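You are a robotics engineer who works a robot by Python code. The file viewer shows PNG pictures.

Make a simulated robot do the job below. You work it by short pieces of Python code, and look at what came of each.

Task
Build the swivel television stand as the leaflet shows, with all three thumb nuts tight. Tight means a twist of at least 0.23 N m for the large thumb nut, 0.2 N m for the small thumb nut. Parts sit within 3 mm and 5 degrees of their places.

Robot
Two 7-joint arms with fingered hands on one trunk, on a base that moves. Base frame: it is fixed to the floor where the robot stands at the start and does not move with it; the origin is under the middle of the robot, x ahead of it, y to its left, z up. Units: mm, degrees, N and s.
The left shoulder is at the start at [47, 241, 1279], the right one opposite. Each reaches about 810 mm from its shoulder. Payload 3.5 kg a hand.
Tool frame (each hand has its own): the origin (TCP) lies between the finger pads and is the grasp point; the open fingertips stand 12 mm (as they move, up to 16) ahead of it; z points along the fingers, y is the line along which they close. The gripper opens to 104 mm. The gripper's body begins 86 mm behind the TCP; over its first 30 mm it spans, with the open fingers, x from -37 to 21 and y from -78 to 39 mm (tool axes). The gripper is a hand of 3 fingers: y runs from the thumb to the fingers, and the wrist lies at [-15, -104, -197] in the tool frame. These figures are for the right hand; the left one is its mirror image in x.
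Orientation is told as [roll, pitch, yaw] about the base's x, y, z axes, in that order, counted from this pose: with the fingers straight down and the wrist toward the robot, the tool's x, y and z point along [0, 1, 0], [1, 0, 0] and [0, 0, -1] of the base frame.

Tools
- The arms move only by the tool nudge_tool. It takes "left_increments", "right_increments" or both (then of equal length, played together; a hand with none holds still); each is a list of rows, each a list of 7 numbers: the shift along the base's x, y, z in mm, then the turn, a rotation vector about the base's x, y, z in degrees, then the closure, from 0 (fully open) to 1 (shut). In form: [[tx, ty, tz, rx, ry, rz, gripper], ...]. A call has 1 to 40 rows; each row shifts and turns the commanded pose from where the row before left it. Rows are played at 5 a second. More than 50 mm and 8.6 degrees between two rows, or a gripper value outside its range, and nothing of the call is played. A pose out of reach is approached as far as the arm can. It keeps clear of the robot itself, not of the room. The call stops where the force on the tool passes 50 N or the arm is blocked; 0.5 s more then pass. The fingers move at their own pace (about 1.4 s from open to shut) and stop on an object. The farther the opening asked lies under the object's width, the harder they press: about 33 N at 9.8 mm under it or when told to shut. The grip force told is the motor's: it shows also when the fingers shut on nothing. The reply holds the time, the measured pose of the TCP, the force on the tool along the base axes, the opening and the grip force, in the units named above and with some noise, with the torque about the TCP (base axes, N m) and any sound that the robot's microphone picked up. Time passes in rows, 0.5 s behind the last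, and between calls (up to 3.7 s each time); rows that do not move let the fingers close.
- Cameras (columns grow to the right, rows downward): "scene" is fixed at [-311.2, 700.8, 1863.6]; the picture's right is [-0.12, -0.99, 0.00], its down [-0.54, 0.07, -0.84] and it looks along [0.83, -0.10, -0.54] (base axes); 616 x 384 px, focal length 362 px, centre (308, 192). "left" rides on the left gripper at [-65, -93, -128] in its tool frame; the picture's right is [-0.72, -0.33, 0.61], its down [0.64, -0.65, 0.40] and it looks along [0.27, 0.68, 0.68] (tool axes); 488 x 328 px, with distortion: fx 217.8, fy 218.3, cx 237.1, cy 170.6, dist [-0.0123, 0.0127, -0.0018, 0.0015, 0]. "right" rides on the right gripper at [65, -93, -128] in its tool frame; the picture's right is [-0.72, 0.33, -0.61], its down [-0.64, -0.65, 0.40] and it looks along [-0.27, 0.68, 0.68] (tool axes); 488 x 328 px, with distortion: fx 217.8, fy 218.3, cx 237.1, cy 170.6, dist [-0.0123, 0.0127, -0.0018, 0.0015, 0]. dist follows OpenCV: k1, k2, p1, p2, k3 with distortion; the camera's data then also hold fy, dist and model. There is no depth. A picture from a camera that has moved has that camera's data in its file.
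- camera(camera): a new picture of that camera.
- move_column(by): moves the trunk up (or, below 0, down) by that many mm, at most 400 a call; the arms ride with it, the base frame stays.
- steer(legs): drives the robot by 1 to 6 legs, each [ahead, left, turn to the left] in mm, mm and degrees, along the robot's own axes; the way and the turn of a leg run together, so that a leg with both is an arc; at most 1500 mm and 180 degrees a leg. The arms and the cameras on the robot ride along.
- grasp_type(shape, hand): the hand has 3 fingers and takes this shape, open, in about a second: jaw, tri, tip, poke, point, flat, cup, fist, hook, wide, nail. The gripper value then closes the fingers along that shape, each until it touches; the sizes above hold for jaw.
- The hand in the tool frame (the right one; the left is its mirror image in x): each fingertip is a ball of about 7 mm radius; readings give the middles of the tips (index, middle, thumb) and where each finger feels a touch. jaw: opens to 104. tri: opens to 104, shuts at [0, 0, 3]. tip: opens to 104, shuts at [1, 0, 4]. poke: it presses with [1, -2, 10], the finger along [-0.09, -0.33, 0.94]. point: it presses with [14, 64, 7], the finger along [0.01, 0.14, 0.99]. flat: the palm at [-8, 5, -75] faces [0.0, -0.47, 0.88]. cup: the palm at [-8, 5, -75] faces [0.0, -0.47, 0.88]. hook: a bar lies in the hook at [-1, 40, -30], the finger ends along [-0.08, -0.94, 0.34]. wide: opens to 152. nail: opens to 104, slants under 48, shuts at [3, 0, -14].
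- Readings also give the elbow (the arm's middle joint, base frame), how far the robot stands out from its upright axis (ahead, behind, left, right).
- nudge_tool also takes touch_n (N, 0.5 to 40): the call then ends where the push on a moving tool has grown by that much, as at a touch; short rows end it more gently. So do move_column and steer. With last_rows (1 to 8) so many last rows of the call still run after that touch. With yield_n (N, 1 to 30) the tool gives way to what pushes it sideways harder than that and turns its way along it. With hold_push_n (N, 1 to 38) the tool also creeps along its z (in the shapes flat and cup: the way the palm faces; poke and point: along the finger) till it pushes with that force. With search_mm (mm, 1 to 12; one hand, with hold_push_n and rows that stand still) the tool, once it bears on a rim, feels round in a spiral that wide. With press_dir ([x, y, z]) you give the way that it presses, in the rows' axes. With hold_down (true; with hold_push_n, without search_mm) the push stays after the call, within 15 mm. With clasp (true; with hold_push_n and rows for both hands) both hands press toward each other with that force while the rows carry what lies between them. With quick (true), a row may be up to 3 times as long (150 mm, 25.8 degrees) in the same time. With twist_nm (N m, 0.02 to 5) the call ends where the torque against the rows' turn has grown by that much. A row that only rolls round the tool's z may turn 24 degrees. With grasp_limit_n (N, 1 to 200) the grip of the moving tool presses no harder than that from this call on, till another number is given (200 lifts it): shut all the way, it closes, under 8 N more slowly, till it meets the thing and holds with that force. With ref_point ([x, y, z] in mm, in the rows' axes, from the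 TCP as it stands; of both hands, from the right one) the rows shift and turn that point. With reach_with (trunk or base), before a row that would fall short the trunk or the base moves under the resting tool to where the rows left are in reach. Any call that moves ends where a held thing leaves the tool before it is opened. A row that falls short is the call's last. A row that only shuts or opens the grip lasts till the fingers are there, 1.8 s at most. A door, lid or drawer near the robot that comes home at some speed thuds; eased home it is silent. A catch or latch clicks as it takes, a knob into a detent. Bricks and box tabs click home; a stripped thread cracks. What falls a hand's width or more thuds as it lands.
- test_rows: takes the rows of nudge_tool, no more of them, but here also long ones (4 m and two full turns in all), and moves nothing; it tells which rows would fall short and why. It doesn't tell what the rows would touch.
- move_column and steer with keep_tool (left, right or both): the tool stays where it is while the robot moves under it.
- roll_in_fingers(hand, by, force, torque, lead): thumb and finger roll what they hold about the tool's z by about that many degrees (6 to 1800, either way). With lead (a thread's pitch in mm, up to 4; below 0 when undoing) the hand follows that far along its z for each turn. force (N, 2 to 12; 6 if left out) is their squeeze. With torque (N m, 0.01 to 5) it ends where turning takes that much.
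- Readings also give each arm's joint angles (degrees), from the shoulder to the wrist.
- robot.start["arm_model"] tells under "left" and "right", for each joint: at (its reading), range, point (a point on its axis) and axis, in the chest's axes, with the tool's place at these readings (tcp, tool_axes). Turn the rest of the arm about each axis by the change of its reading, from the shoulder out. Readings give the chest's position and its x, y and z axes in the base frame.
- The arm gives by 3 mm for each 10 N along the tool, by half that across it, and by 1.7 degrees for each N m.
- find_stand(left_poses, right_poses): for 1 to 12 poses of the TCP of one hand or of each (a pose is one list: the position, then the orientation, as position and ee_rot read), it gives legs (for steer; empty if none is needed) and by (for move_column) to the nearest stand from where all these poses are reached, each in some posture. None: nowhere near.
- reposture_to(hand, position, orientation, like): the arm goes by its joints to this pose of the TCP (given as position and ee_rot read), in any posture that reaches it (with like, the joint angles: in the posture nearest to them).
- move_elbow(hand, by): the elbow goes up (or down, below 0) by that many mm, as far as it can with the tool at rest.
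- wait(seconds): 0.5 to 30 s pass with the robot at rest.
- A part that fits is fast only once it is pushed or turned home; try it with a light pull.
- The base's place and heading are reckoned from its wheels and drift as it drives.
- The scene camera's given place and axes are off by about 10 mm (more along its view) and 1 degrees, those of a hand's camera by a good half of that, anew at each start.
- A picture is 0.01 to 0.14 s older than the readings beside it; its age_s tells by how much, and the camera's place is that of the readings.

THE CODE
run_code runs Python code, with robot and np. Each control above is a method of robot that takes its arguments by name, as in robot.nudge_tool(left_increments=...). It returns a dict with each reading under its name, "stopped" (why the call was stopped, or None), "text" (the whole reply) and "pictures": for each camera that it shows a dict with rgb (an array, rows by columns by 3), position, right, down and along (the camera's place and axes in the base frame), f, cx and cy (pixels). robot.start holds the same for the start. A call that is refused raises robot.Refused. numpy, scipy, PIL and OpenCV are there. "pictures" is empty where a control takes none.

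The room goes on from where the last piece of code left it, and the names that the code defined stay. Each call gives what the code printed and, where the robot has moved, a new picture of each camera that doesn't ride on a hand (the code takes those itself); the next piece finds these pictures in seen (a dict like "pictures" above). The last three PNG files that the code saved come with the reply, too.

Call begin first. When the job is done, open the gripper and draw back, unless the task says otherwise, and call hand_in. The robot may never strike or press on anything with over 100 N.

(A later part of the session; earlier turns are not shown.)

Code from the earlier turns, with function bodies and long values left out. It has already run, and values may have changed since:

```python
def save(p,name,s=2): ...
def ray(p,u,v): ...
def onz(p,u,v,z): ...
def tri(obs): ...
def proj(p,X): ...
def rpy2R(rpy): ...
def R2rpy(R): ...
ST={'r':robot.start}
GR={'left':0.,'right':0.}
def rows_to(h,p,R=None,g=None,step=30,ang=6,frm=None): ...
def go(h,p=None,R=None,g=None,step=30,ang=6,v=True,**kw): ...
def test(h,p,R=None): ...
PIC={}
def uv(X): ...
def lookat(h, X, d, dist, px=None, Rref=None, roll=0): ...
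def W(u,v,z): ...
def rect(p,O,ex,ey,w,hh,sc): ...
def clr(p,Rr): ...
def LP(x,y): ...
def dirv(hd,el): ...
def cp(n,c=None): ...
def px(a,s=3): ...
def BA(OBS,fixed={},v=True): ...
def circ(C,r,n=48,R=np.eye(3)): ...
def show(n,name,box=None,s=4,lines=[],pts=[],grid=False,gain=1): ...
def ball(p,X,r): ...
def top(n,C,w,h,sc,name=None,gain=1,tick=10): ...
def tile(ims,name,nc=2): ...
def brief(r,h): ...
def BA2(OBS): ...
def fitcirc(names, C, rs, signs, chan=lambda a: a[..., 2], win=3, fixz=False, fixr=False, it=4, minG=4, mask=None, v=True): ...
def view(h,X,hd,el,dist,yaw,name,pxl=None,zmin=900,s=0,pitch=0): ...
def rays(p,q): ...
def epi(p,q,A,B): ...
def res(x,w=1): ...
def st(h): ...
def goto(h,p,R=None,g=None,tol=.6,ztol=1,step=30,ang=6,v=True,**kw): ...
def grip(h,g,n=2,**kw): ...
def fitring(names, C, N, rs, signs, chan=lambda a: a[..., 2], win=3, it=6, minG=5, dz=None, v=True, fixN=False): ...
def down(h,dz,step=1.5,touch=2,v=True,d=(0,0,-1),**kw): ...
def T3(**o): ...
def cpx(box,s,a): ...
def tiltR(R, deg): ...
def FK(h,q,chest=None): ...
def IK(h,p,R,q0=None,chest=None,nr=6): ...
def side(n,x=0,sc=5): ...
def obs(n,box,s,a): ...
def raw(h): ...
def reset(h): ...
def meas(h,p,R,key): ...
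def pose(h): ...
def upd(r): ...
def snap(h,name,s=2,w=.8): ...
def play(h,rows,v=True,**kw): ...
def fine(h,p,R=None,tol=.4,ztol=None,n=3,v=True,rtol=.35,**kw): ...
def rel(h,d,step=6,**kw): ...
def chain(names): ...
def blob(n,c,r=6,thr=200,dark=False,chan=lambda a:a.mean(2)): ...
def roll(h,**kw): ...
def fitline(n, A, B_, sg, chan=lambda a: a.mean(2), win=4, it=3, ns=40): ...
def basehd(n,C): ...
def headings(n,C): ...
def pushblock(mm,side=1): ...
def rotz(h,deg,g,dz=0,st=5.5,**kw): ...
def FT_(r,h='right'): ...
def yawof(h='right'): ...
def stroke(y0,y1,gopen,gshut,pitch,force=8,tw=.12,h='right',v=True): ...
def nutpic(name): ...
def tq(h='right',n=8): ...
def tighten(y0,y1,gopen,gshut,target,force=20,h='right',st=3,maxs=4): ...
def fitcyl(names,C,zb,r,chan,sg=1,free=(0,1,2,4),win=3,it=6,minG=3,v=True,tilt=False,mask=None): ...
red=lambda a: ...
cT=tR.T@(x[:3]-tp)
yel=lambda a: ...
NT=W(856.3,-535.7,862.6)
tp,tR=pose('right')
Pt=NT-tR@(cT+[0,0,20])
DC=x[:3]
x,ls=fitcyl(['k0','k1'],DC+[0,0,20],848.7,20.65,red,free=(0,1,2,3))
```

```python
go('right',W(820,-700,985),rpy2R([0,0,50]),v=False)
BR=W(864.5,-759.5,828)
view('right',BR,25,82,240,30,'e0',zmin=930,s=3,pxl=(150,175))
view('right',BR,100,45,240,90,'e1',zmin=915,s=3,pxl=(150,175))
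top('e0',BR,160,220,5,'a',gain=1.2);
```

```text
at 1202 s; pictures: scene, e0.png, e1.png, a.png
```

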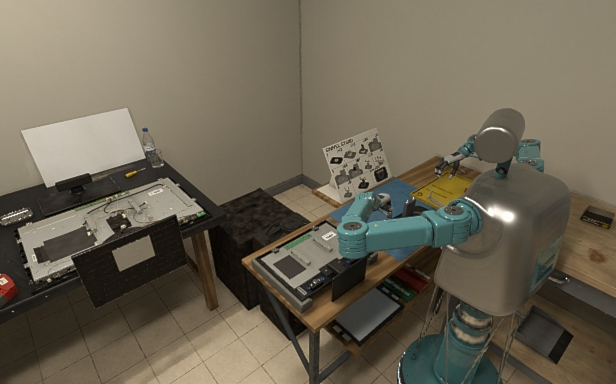

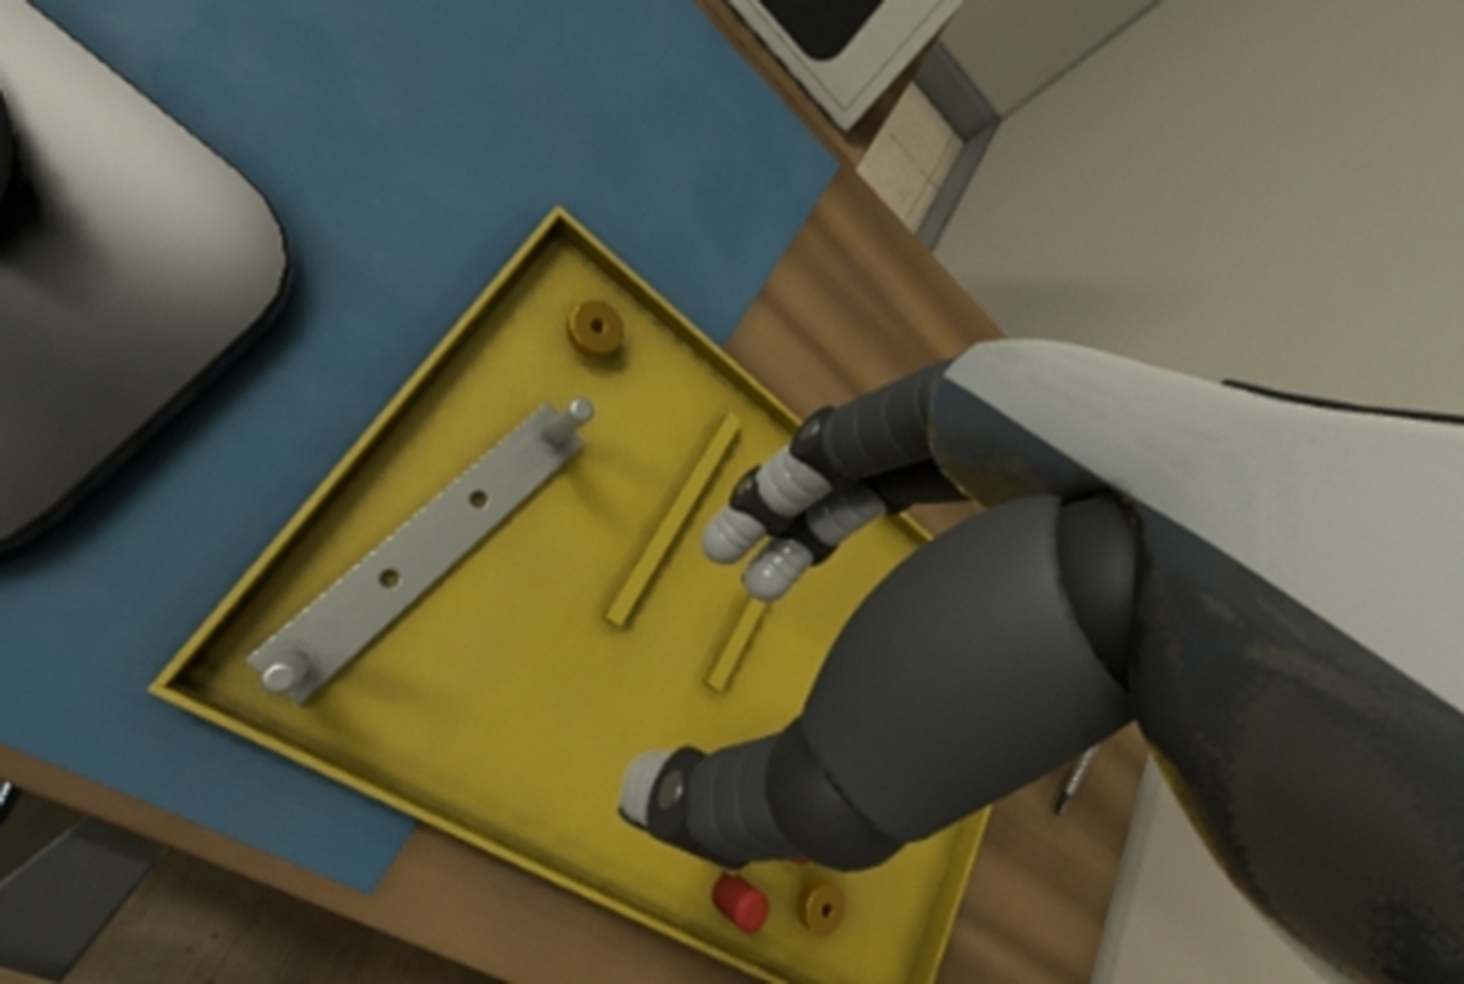

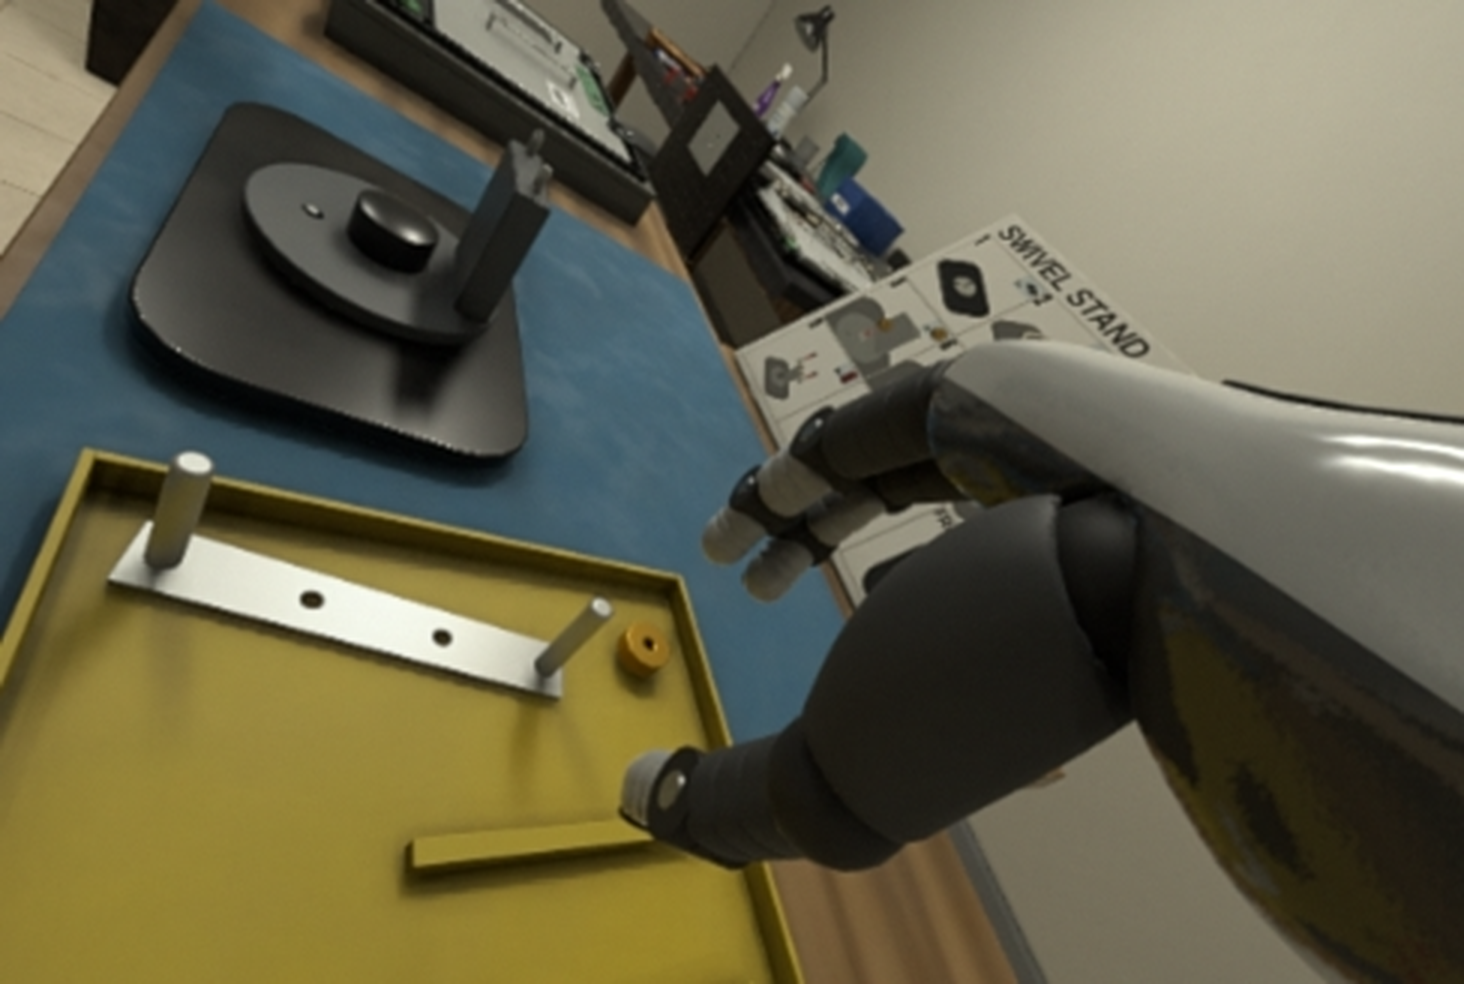

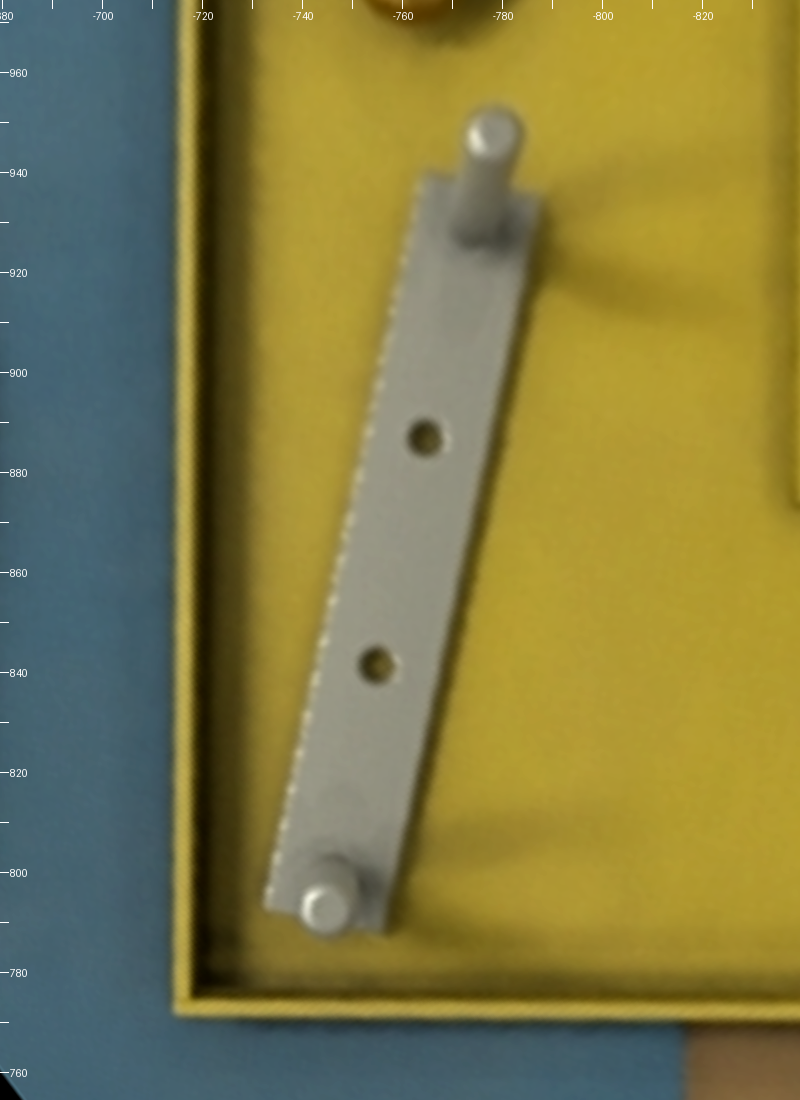

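```python
import inspect
p,R=pose('right'); print(uv(p),R2rpy(R),GR)
```

```text
[ 904.9 -835.3  945.7] [  5.5 -14.9  92.5] {'left': 0.0, 'right': 0.47}
at 1202 s; pictures: none, as the robot has not moved
```

```python
BC=W(864.2,-759.7,828)
view('right',BC,60,80,200,80,'b0',zmin=920,s=2)
brief(ST['r'],'right'); print(ST['r']['right_joints'] if 'right_joints' in ST['r'] else [k for k in ST['r'].keys()])
top('b0',W(880,-780,828),160,240,4,'b0t',gain=1.3)
```

```text
right t 1205.0 uvz [ 920.5 -800.8  957.1] rot [-6.0, 19.0, 76.6] F [0.1, 0.7, 1.2] T [-0.03, 0.01, 0.0] w 53.9 gf 0.2 stop None
   > left_mean force: [0.18, 0.24, 0.05]
   > right_mean force: [0.16, 0.16, -0.42]
['stopped', 'text', 'time_s', 'left_position', 'left_ee_rot', 'left_force', 'left_mean force', 'left_wrist_torque', 'left_grip_width', 'left_grip_force', 'left_shape', 'left_fingertips', 'left_joint angles', 'left_elbow', 'right_position', 'right_ee_rot', 'right_force', 'right_mean force', 'right_wrist_torque', 'right_grip_width', 'right_grip_force', 'right_shape', 'right_fingertips', 'right_joint angles', 'right_elbow', 'trunk travel left (down, up)', 'robot x, y, heading', 'stands out', 'chest position', 'chest axes', 'pictures']
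at 1205 s; pictures: scene, b0.png, b0t.png
```

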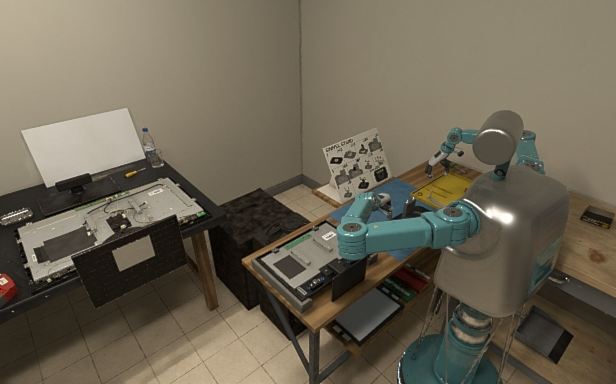

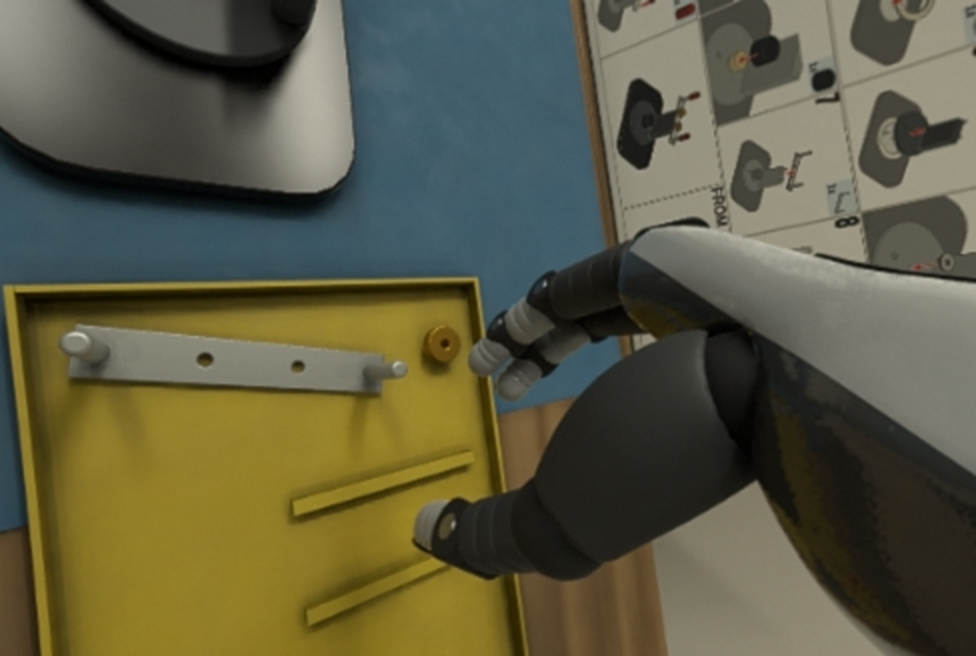

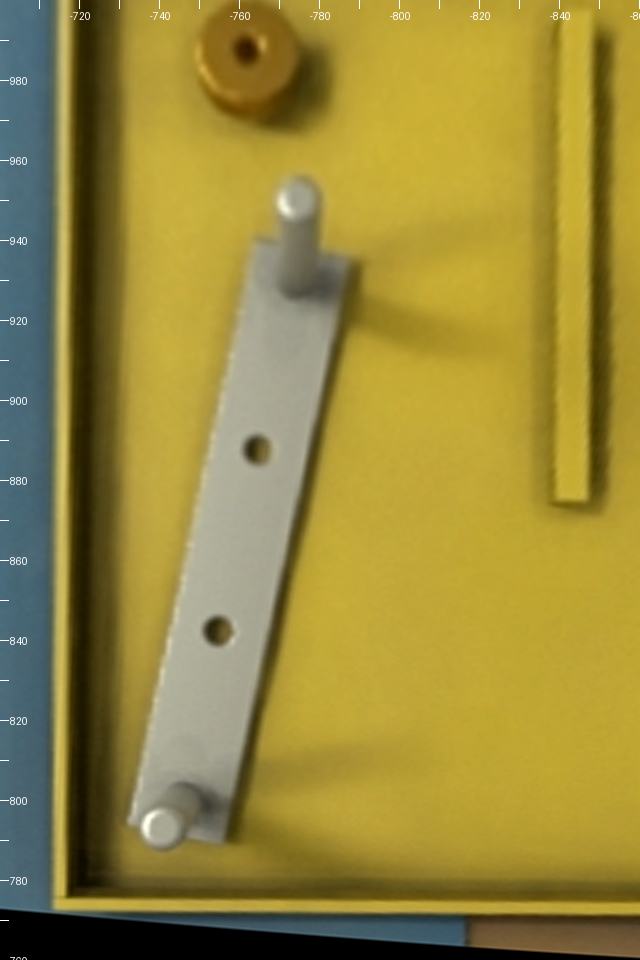

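```python
Rb=rpy2R([0,0,113])
goto('right',W(864.2,-759.7,930),Rb)
upd(robot.grasp_type(shape='poke',hand='right')); GR['right']=0
tipT=np.array([1.9,-.3,3.4])
goto('right',W(864.2,-759.7,850)-Rb@np.array([1.9,-.3,0]),Rb,step=15)
print(ST['r']['right_fingertips'],ST['r']['right_joint angles'],ST['r']['right_elbow'])
snap('right','b1',2)
```

```text
right t 1207.7 uvz [ 863.5 -759.3  930. ] rot [0.2, -0.2, 113.0] F [0.3, -0.1, 0.0] T [-0.02, -0.01, -0.01] w 53.9 gf 0.1 stop None
   > right joints allow a turn about the tool's z of: [200.0, -130.0]
   fine 1 err [-0.4  0.2  0. ]
right t 1211.0 uvz [ 866.1 -759.2  850.2] rot [0.1, -0.1, 113.0] F [0.0, -0.9, -0.1] T [0.05, -0.04, -0.03] w 0.3 gf 0.0 stop None
   > right joints allow a turn about the tool's z of: [40.0, -120.0]
   fine 0 err [-0.   0.4  0.1]
[[1.8, -0.7, 3.2], [-8.9, -3.6, -46.4], [7.3, -2.5, -41.5]] [86.6, 69.4, -103.6, 85.6, 128.9, -55.6, -85.1] [1012.3, -389.5, 1158.3]
at 1212 s; pictures: scene, b1.png
```

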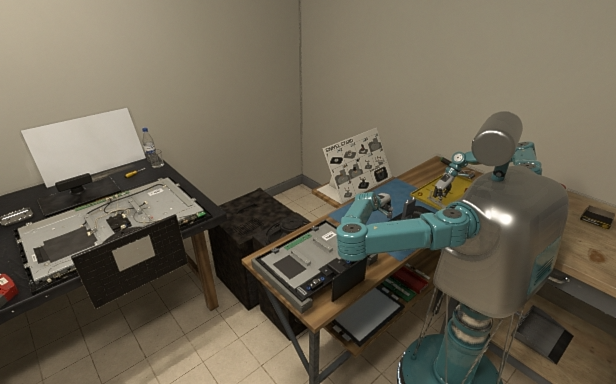

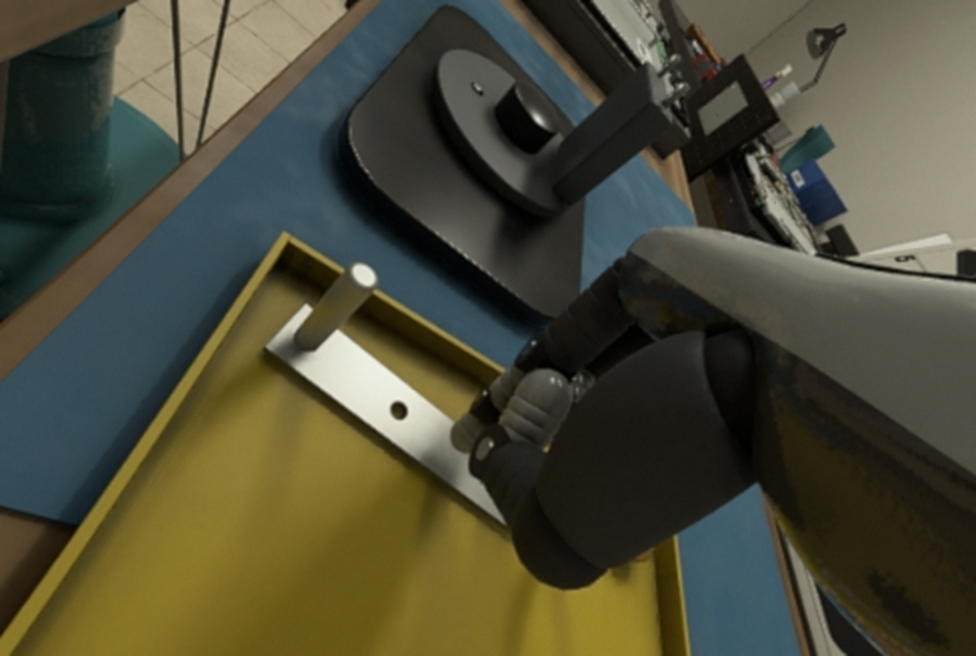

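```python
r=down('right',15,1.5,2)
print(uv(pose('right')[0]))
d=W(-1.5,-17.5,0)-W(0,0,0)
rows=[[0,0,0,0,0,0,0]]*4+[[*map(float,d/12),0,0,0,0]]*12+[[0,0,0,0,0,0,0]]*2
r=play('right',rows,hold_push_n=4,press_dir=[0,0,-1])
reset('right')
rel('right',[0,0,20],step=7)
snap('right','b2',2)
```

```text
right t 1214.3 uvz [ 864.8 -760.5  841. ] rot [0.1, 0.0, 112.9] F [-0.4, -0.8, 2.4] T [-0.02, -0.01, -0.01] w 0.3 gf 0.1 stop stopped in row 10 (right hand): the force on the tool changed by as much as was asked; the commanded pose now lies on the row's line, as far along as the tool got
   > right_touch: [[5.3, 4.2, 10.4], -, -]
   > right joints allow a turn about the tool's z of: [40.0, -120.0]
   > stopped in row 10 (right hand): the force on the tool changed by as much as was asked; the commanded pose now lies on the row's line, as far along as the tool got
[ 864.8 -760.5  841. ]
right t 1218.4 uvz [ 862.7 -778.1  838.2] rot [0.2, 0.0, 112.9] F [0.1, 0.0, -0.7] T [0.0, 0.01, 0.0] w 0.3 gf 0.1 stop None
   > left_mean force: [-0.07, 0.13, 0.01]
   > right_mean force: [-0.16, 0.52, 4.06]
   > right joints allow a turn about the tool's z of: [40.0, -120.0]
right t 1219.4 uvz [ 863.4 -776.8  857.7] rot [0.1, 0.0, 112.9] F [0.1, 0.4, -0.3] T [0.0, 0.02, 0.06] w 0.3 gf 0.2 stop None
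   > right joints allow a turn about the tool's z of: [40.0, -120.0]
at 1220 s; pictures: scene, b2.png
```

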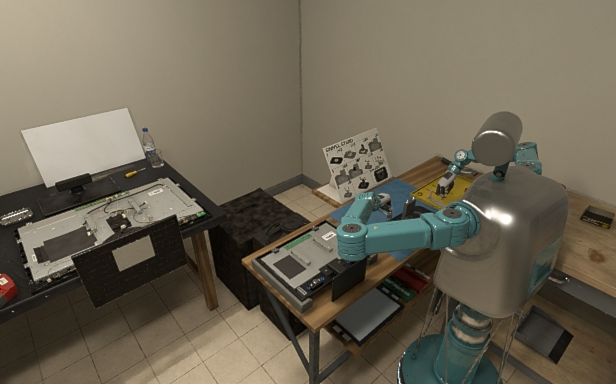

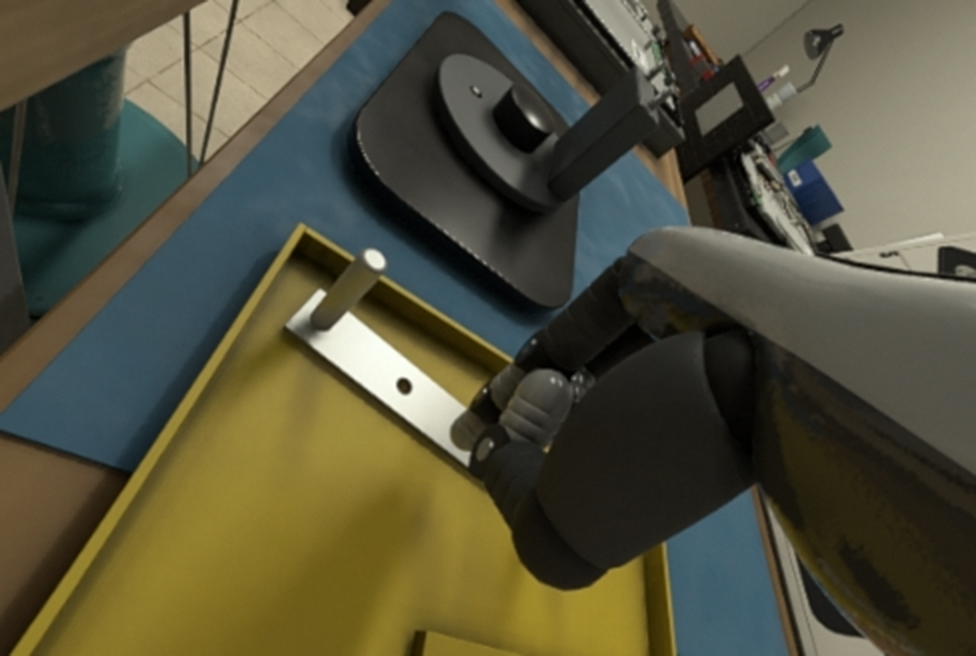

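```python
rel('right',[0,0,70],step=20,v=False)
view('right',BC,60,80,200,80,'b0',zmin=920,s=0)
top('b0',W(880,-780,828),160,240,4,'b0t',gain=1.3)
```

```text
at 1224 s; pictures: scene, b0t.png
```

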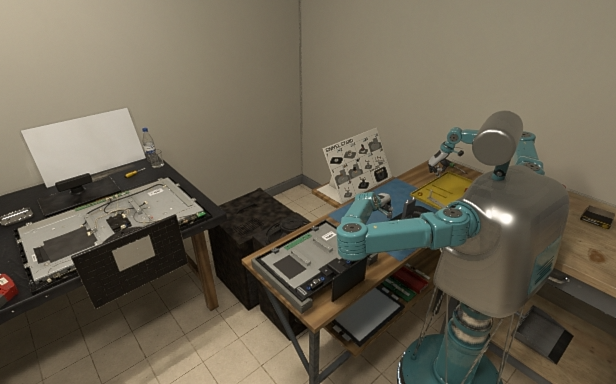

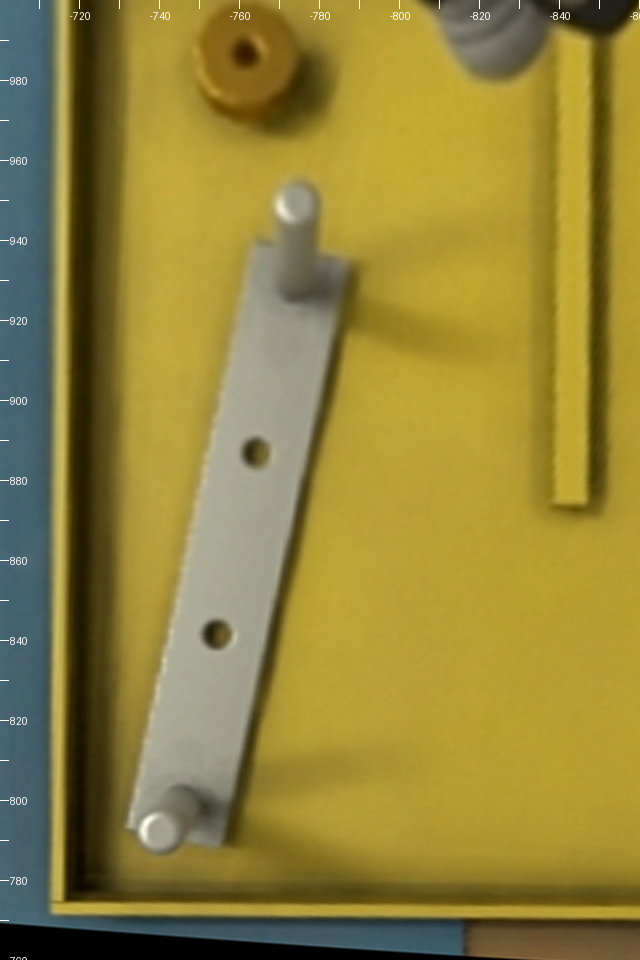

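```python
Rq=rpy2R([0,0,90])
P0=W(869.0,-735.7,0)-Rq@np.array([1.9,-.3,0])
goto('right',P0+[0,0,930],Rq,v=False)
goto('right',P0+[0,0,850],Rq,step=15,touch_n=6)
r=down('right',15,1.5,2)
print(uv(pose('right')[0]))
snap('right','b2',2)
```

```text
right t 1229.8 uvz [ 870.2 -737.3  849.9] rot [-0.3, 0.1, 90.2] F [-0.7, 0.5, -0.3] T [0.01, -0.01, -0.02] w 0.3 gf 0.1 stop None
   > right joints allow a turn about the tool's z of: [10.0, -150.0]
   fine 1 err [-0.2 -0.3 -0. ]
right t 1232.3 uvz [ 870.3 -738.5  836.9] rot [-0.3, 0.1, 90.2] F [0.2, 1.1, 1.2] T [0.01, 0.01, -0.01] w 0.3 gf 0.1 stop None
   > right_touch: [[4.8, 3.0, 11.0], -, -]
   > right joints allow a turn about the tool's z of: [10.0, -150.0]
[ 870.5 -737.4  835.6]
at 1233 s; pictures: scene, b2.png
```

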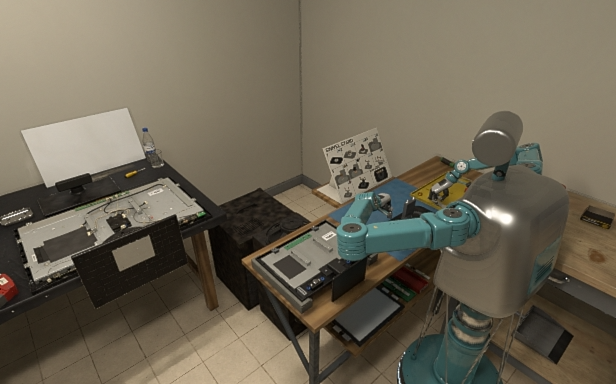

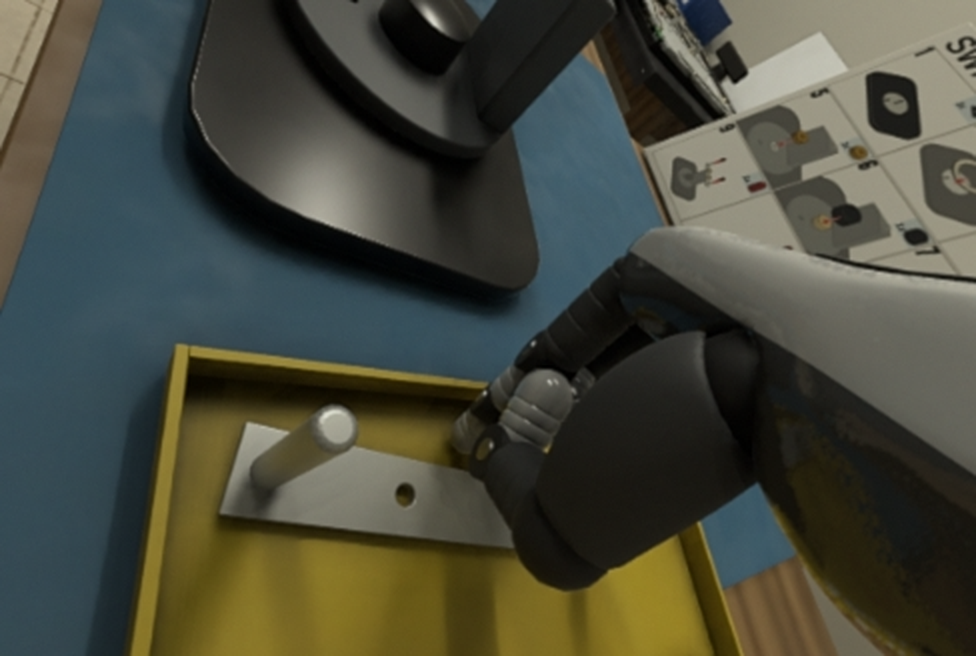

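```python
rel('right',[0,0,1.5],v=False)
d=W(-.208*23,-.978*23,0)-W(0,0,0)
r=rel('right',d,step=2,touch_n=6)
rel('right',-d*.12,v=False)
rel('right',[0,0,90],step=15,v=False)
view('right',W(861,-777,828),60,80,200,80,'b0',zmin=920,s=0)
top('b0',W(880,-780,828),160,240,4,'b0t',gain=1.3)
```

```text
right t 1236.6 uvz [ 865.  -760.7  838.8] rot [-0.2, 0.1, 90.3] F [0.9, -0.3, 2.8] T [-0.02, -0.03, 0.02] w 0.3 gf 0.0 stop None
   > right_touch: [[3.2, 0.1, 9.8], -, -]
   > right joints allow a turn about the tool's z of: [10.0, -140.0]
at 1241 s; pictures: scene, b0t.png
```

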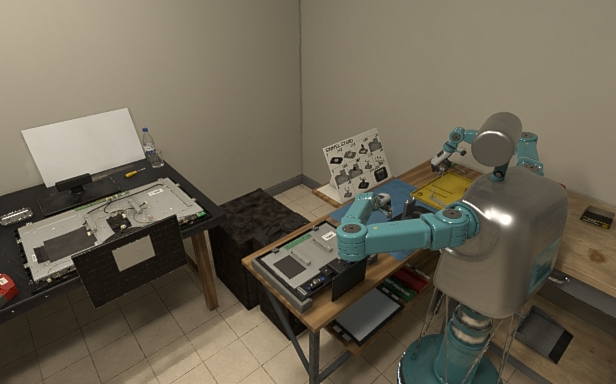

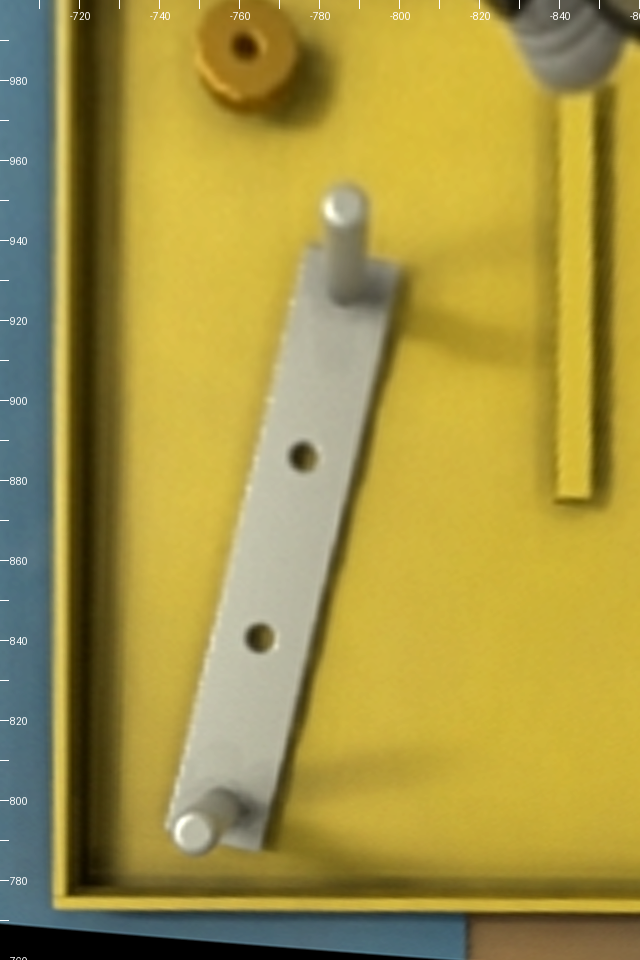

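```python
n_=np.array([.228,.974])
c_=np.array([863.4,-770.5])+n_*25
P0=W(c_[0],c_[1],0)-Rq@np.array([1.9,-.3,0])
goto('right',P0+[0,0,930],Rq,v=False)
goto('right',P0+[0,0,848],Rq,step=15,touch_n=6,v=False)
r=down('right',14,1.5,1.5)
rel('right',[0,0,1.0],v=False)
d=W(-n_[0]*16,-n_[1]*16,0)-W(0,0,0)
r=rel('right',d,step=1.5,touch_n=6)
rel('right',-d*.2,v=False)
rel('right',[0,0,90],step=15,v=False)
view('right',W(861,-777,828),60,80,200,80,'b0',zmin=920,s=0)
top('b0',W(880,-780,828),160,240,4,'b0t',gain=1.3)
```

```text
right t 1250.7 uvz [ 870.7 -746.4  836.1] rot [-0.3, 0.4, 89.8] F [0.4, 0.3, 1.2] T [-0.01, 0.01, 0.02] w 0.3 gf 0.0 stop stopped in row 10 (right hand): the force on the tool changed by as much as was asked; the commanded pose now lies on the row's line, as far along as the tool got
   > right_touch: [[5.2, 3.7, 12.1], -, -]
   > right joints allow a turn about the tool's z of: [10.0, -140.0]
   > stopped in row 10 (right hand): the force on the tool changed by as much as was asked; the commanded pose now lies on the row's line, as far along as the tool got
right t 1253.7 uvz [ 866.4 -763.8  836.6] rot [-0.3, 0.4, 89.8] F [0.1, 0.6, 0.6] T [-0.03, -0.01, 0.0] w 0.3 gf 0.0 stop None
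   > right_touch: [[-0.4, -3.5, 7.8], -, -]
   > right joints allow a turn about the tool's z of: [10.0, -140.0]
at 1258 s; pictures: scene, b0t.png
```

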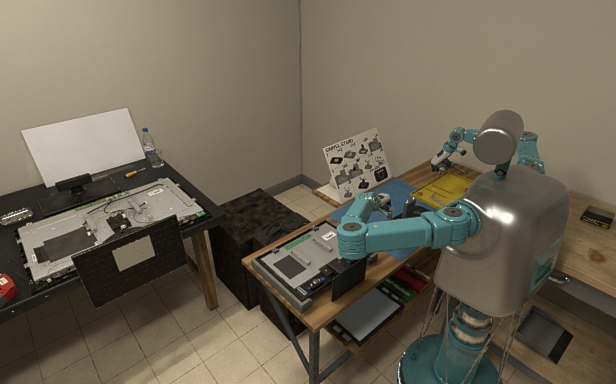

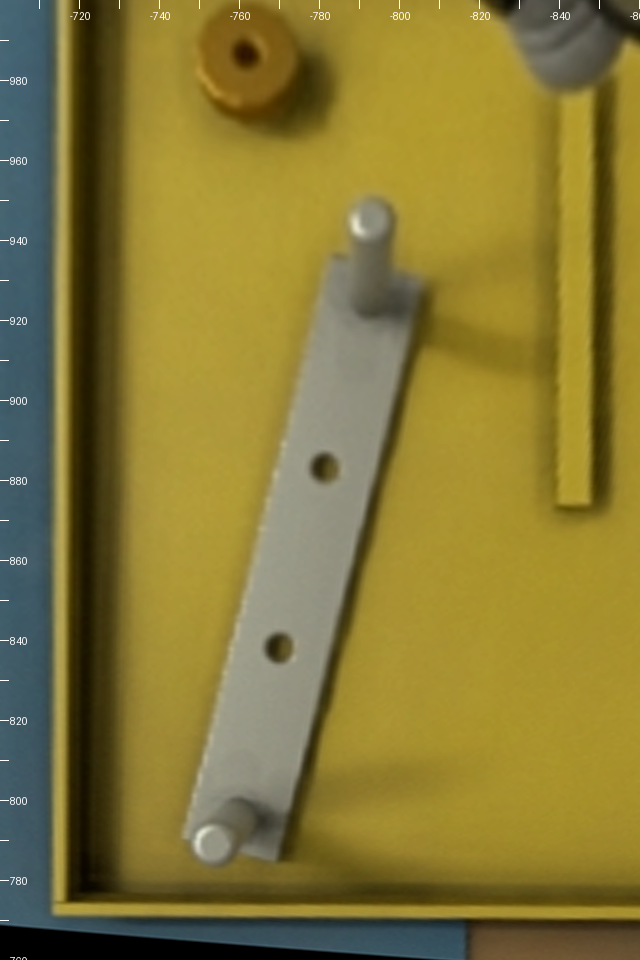

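```python
view('right',W(861,-777,828),100,60,170,110,'b1',zmin=915,s=0)
view('right',W(861,-777,828),20,65,170,60,'b2',zmin=915,s=0)
SC=W(903,-538,930)
rel('right',[0,0,1000-pose('right')[0][2]],step=25,v=False)
view('right',SC,30,80,190,35,'k0',zmin=975)
view('right',SC,0,50,170,35,'k1',zmin=965)
view('right',SC,70,55,170,70,'k2',zmin=965)
ims=[]
for n in ['k0','k1','k2']:
    q=proj(cp(n),SC)[0].astype(int); ims.append(show(n,None,(q[0]-50,q[1]-50,q[0]+50,q[1]+50),5,pts=[W(904.1,-515.2,938),W(901.5,-561.2,938)],gain=1.6)); print(n,q,uv(PIC[n]['position']))
tile(ims,'k',3)
```

```text
k0 [135 180] [ 868.8 -533.  1155.9]
k1 [121 186] [ 814.7 -475.3 1083. ]
k2 [123 193] [ 823.8 -593.9 1100. ]
at 1273 s; pictures: scene, k.png
```

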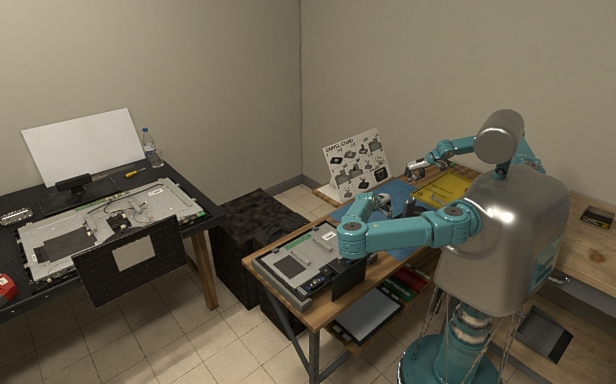

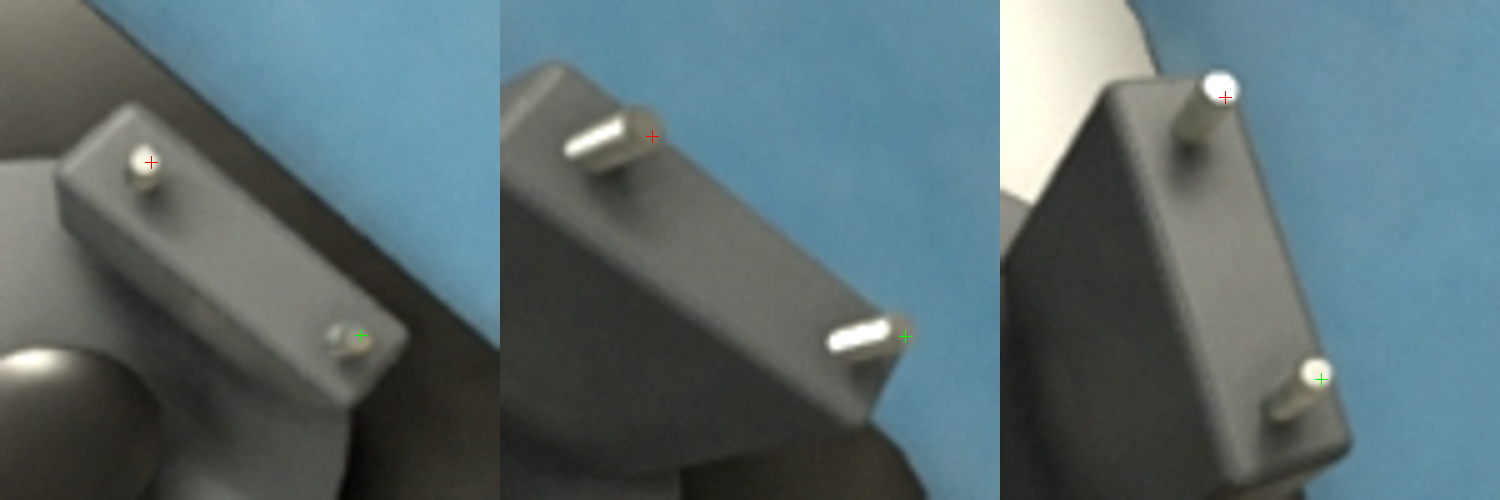

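```python
bx={n:(lambda q:(q[0]-50,q[1]-50,q[0]+50,q[1]+50))(proj(cp(n),SC)[0].astype(int)) for n in ['k0','k1','k2']}
SA=tri([obs('k0',bx['k0'],5,(145,161)),obs('k1',bx['k1'],5,(143,127)),obs('k2',bx['k2'],5,(220,88))])
SB=tri([obs('k0',bx['k0'],5,(358,341)),obs('k1',bx['k1'],5,(397,330)),obs('k2',bx['k2'],5,(317,372))])
print(SA,SB)
```

```text
(array([1035.1,   97.4,  938.6]), array([0.5, 0.5, 0.1])) (array([1059.5,   57.8,  938.2]), array([1.3, 1. , 0.3]))
at 1273 s; pictures: none, as the robot has not moved
```

```python
SA,SB=SA[0],SB[0]; print(uv(SA),uv(SB),np.linalg.norm(SA-SB))
view('right',SC,110,50,160,100,'k3',zmin=960)
view('right',SC,35,35,160,40,'k4',zmin=945)
view('right',SC,50,65,150,35,'k5',zmin=955)
ims=[]
for n in ['k2','k3','k4','k5']:
    q=proj(cp(n),SC)[0].astype(int); bx[n]=(q[0]-50,q[1]-50,q[0]+50,q[1]+50)
    cyl=[]
    for S in (SA,SB):
        cyl+= [circ(S,3),circ(S-[0,0,14],3)]
    ims.append(show(n,None,bx[n],7,lines=cyl,gain=1.3)); print(n,q,uv(PIC[n]['position']))
tile(ims,'k',2)
```

```text
[ 903.7 -513.9  938.6] [ 901.  -560.4  938.2] 46.5105953999239
k2 [123 193] [ 823.8 -593.9 1100. ]
k3 [118 210] [ 876.  -637.6 1097.7]
k4 [108 209] [ 771.  -539.1 1058.4]
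k5 [128 199] [ 841.2 -553.7 1112.2]
at 1281 s; pictures: scene, k.png
```

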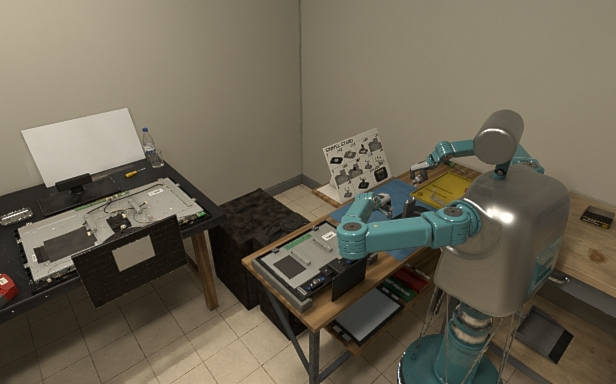

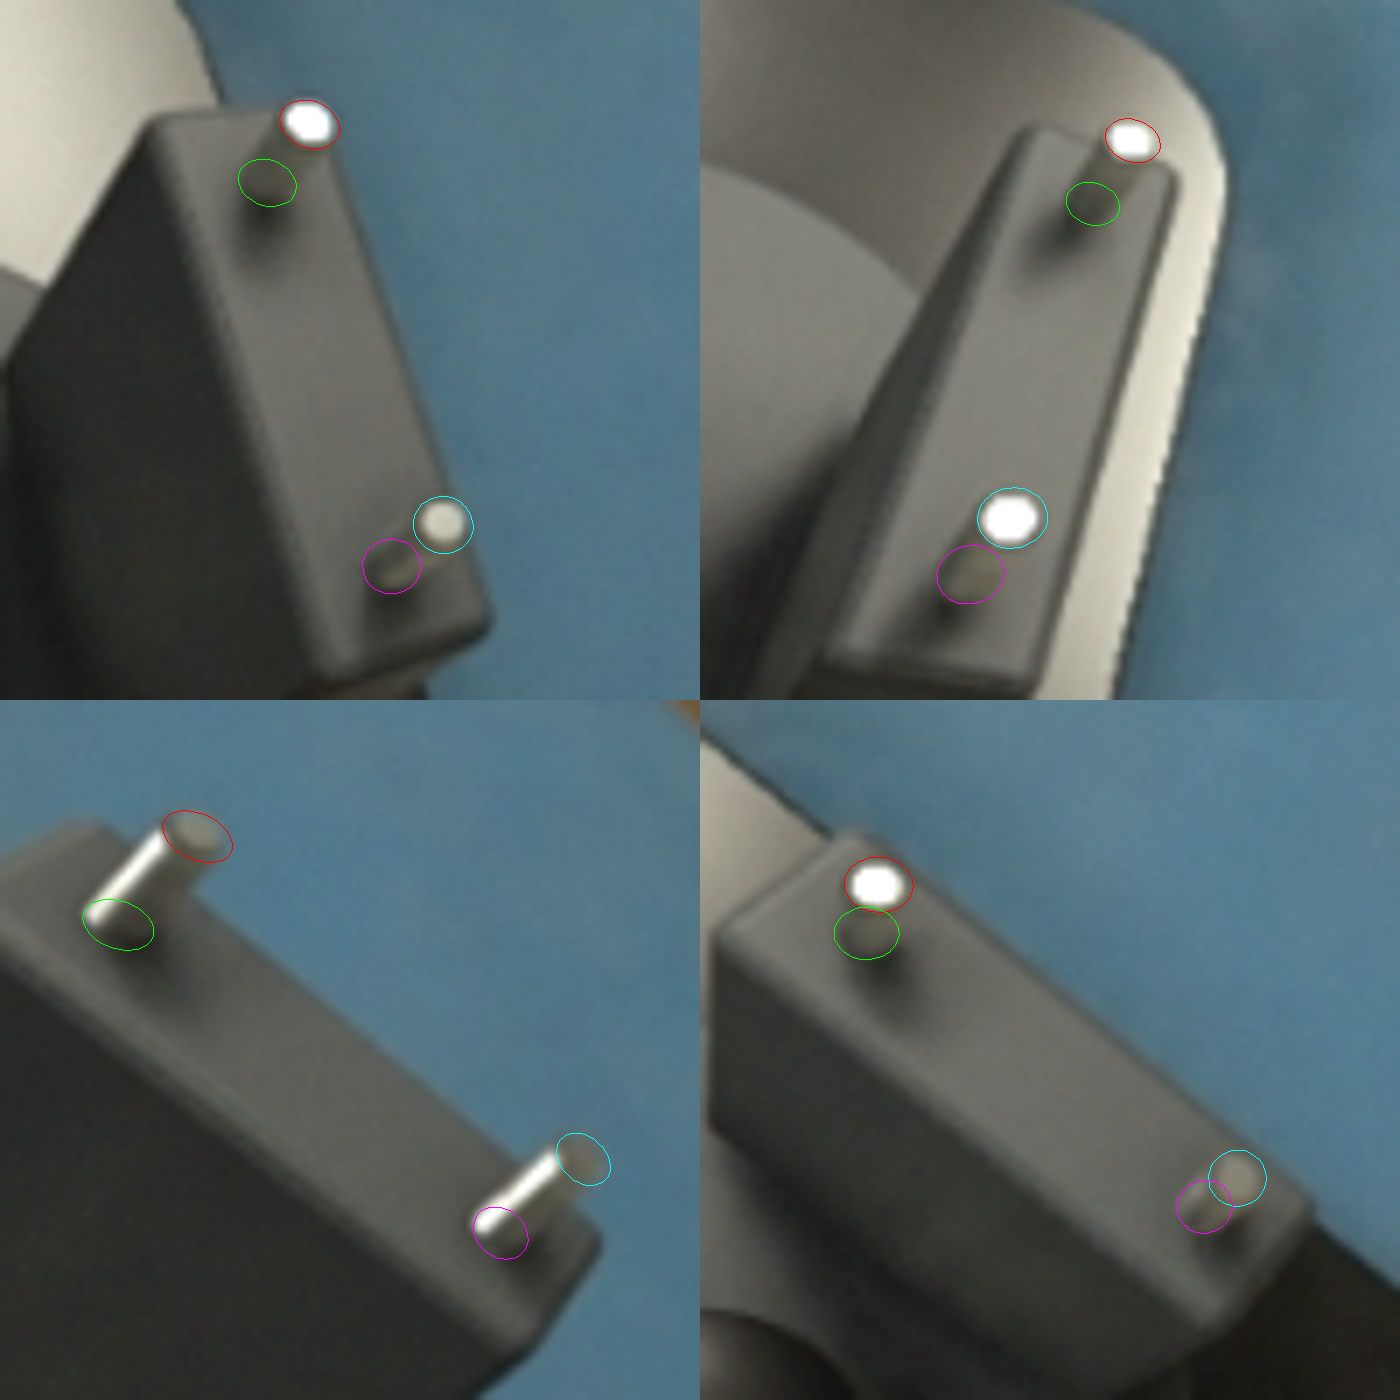

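```python
H1=fitcirc(['b0','b1','b2'],W(883.2,-781.3,828.5),[3.8],[1],win=3)
H2=fitcirc(['b0','b1','b2'],W(838,-769.8,828.5),[3.8],[1],win=3)
d_=uv(H1[:3]-H2[:3]); print(np.linalg.norm(d_),np.degrees(np.arctan2(d_[1],d_[0])),uv((H1[:3]+H2[:3])/2))
def barlines(C,ax,nz=np.array([0,0,1.]),th=4,ph=45):
    ax=np.array(ax,float);ax/=np.linalg.norm(ax); ay=np.cross(nz,ax); ay/=np.linalg.norm(ay); nz=np.cross(ax,ay)
    a=np.linspace(0,2*np.pi,40); e=np.cos(a)[:,None]*ax+np.sin(a)[:,None]*ay
    rect_=np.array([[75,12],[75,-12],[-75,-12],[-75,12],[75,12]],float)
    rect_=np.concatenate([np.linspace(rect_[i],rect_[i+1],15) for i in range(4)])
    o=C+rect_[:,:1]*ax+rect_[:,1:]*ay
    return [o,C+23*ax+e*3.8,C-23*ax+e*3.8,C+66*ax+nz*ph+e*5,C-66*ax+nz*ph+e*5,C+66*ax+e*5,C-66*ax+e*5]
BC=(H1[:3]+H2[:3])/2; ax=H1[:3]-H2[:3]; ax[2]=0
ims=[]
for n in ['b0','b1','b2']:
    q=proj(cp(n),BC)[0].astype(int); ims.append(show(n,None,(q[0]-110,q[1]-90,q[0]+90,q[1]+90),4,lines=barlines(BC,ax)))
tile(ims,'k',2)
```

```text
circle [ 883.  -781.5  829.2] r [3.6] n 216 med 0.1
circle [ 838.2 -770.2  829.1] r [3.6] n 216 med 0.11
46.219868007192154 -14.181939555975875 [ 860.6 -775.9  829.2]
at 1281 s; pictures: k.png
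```

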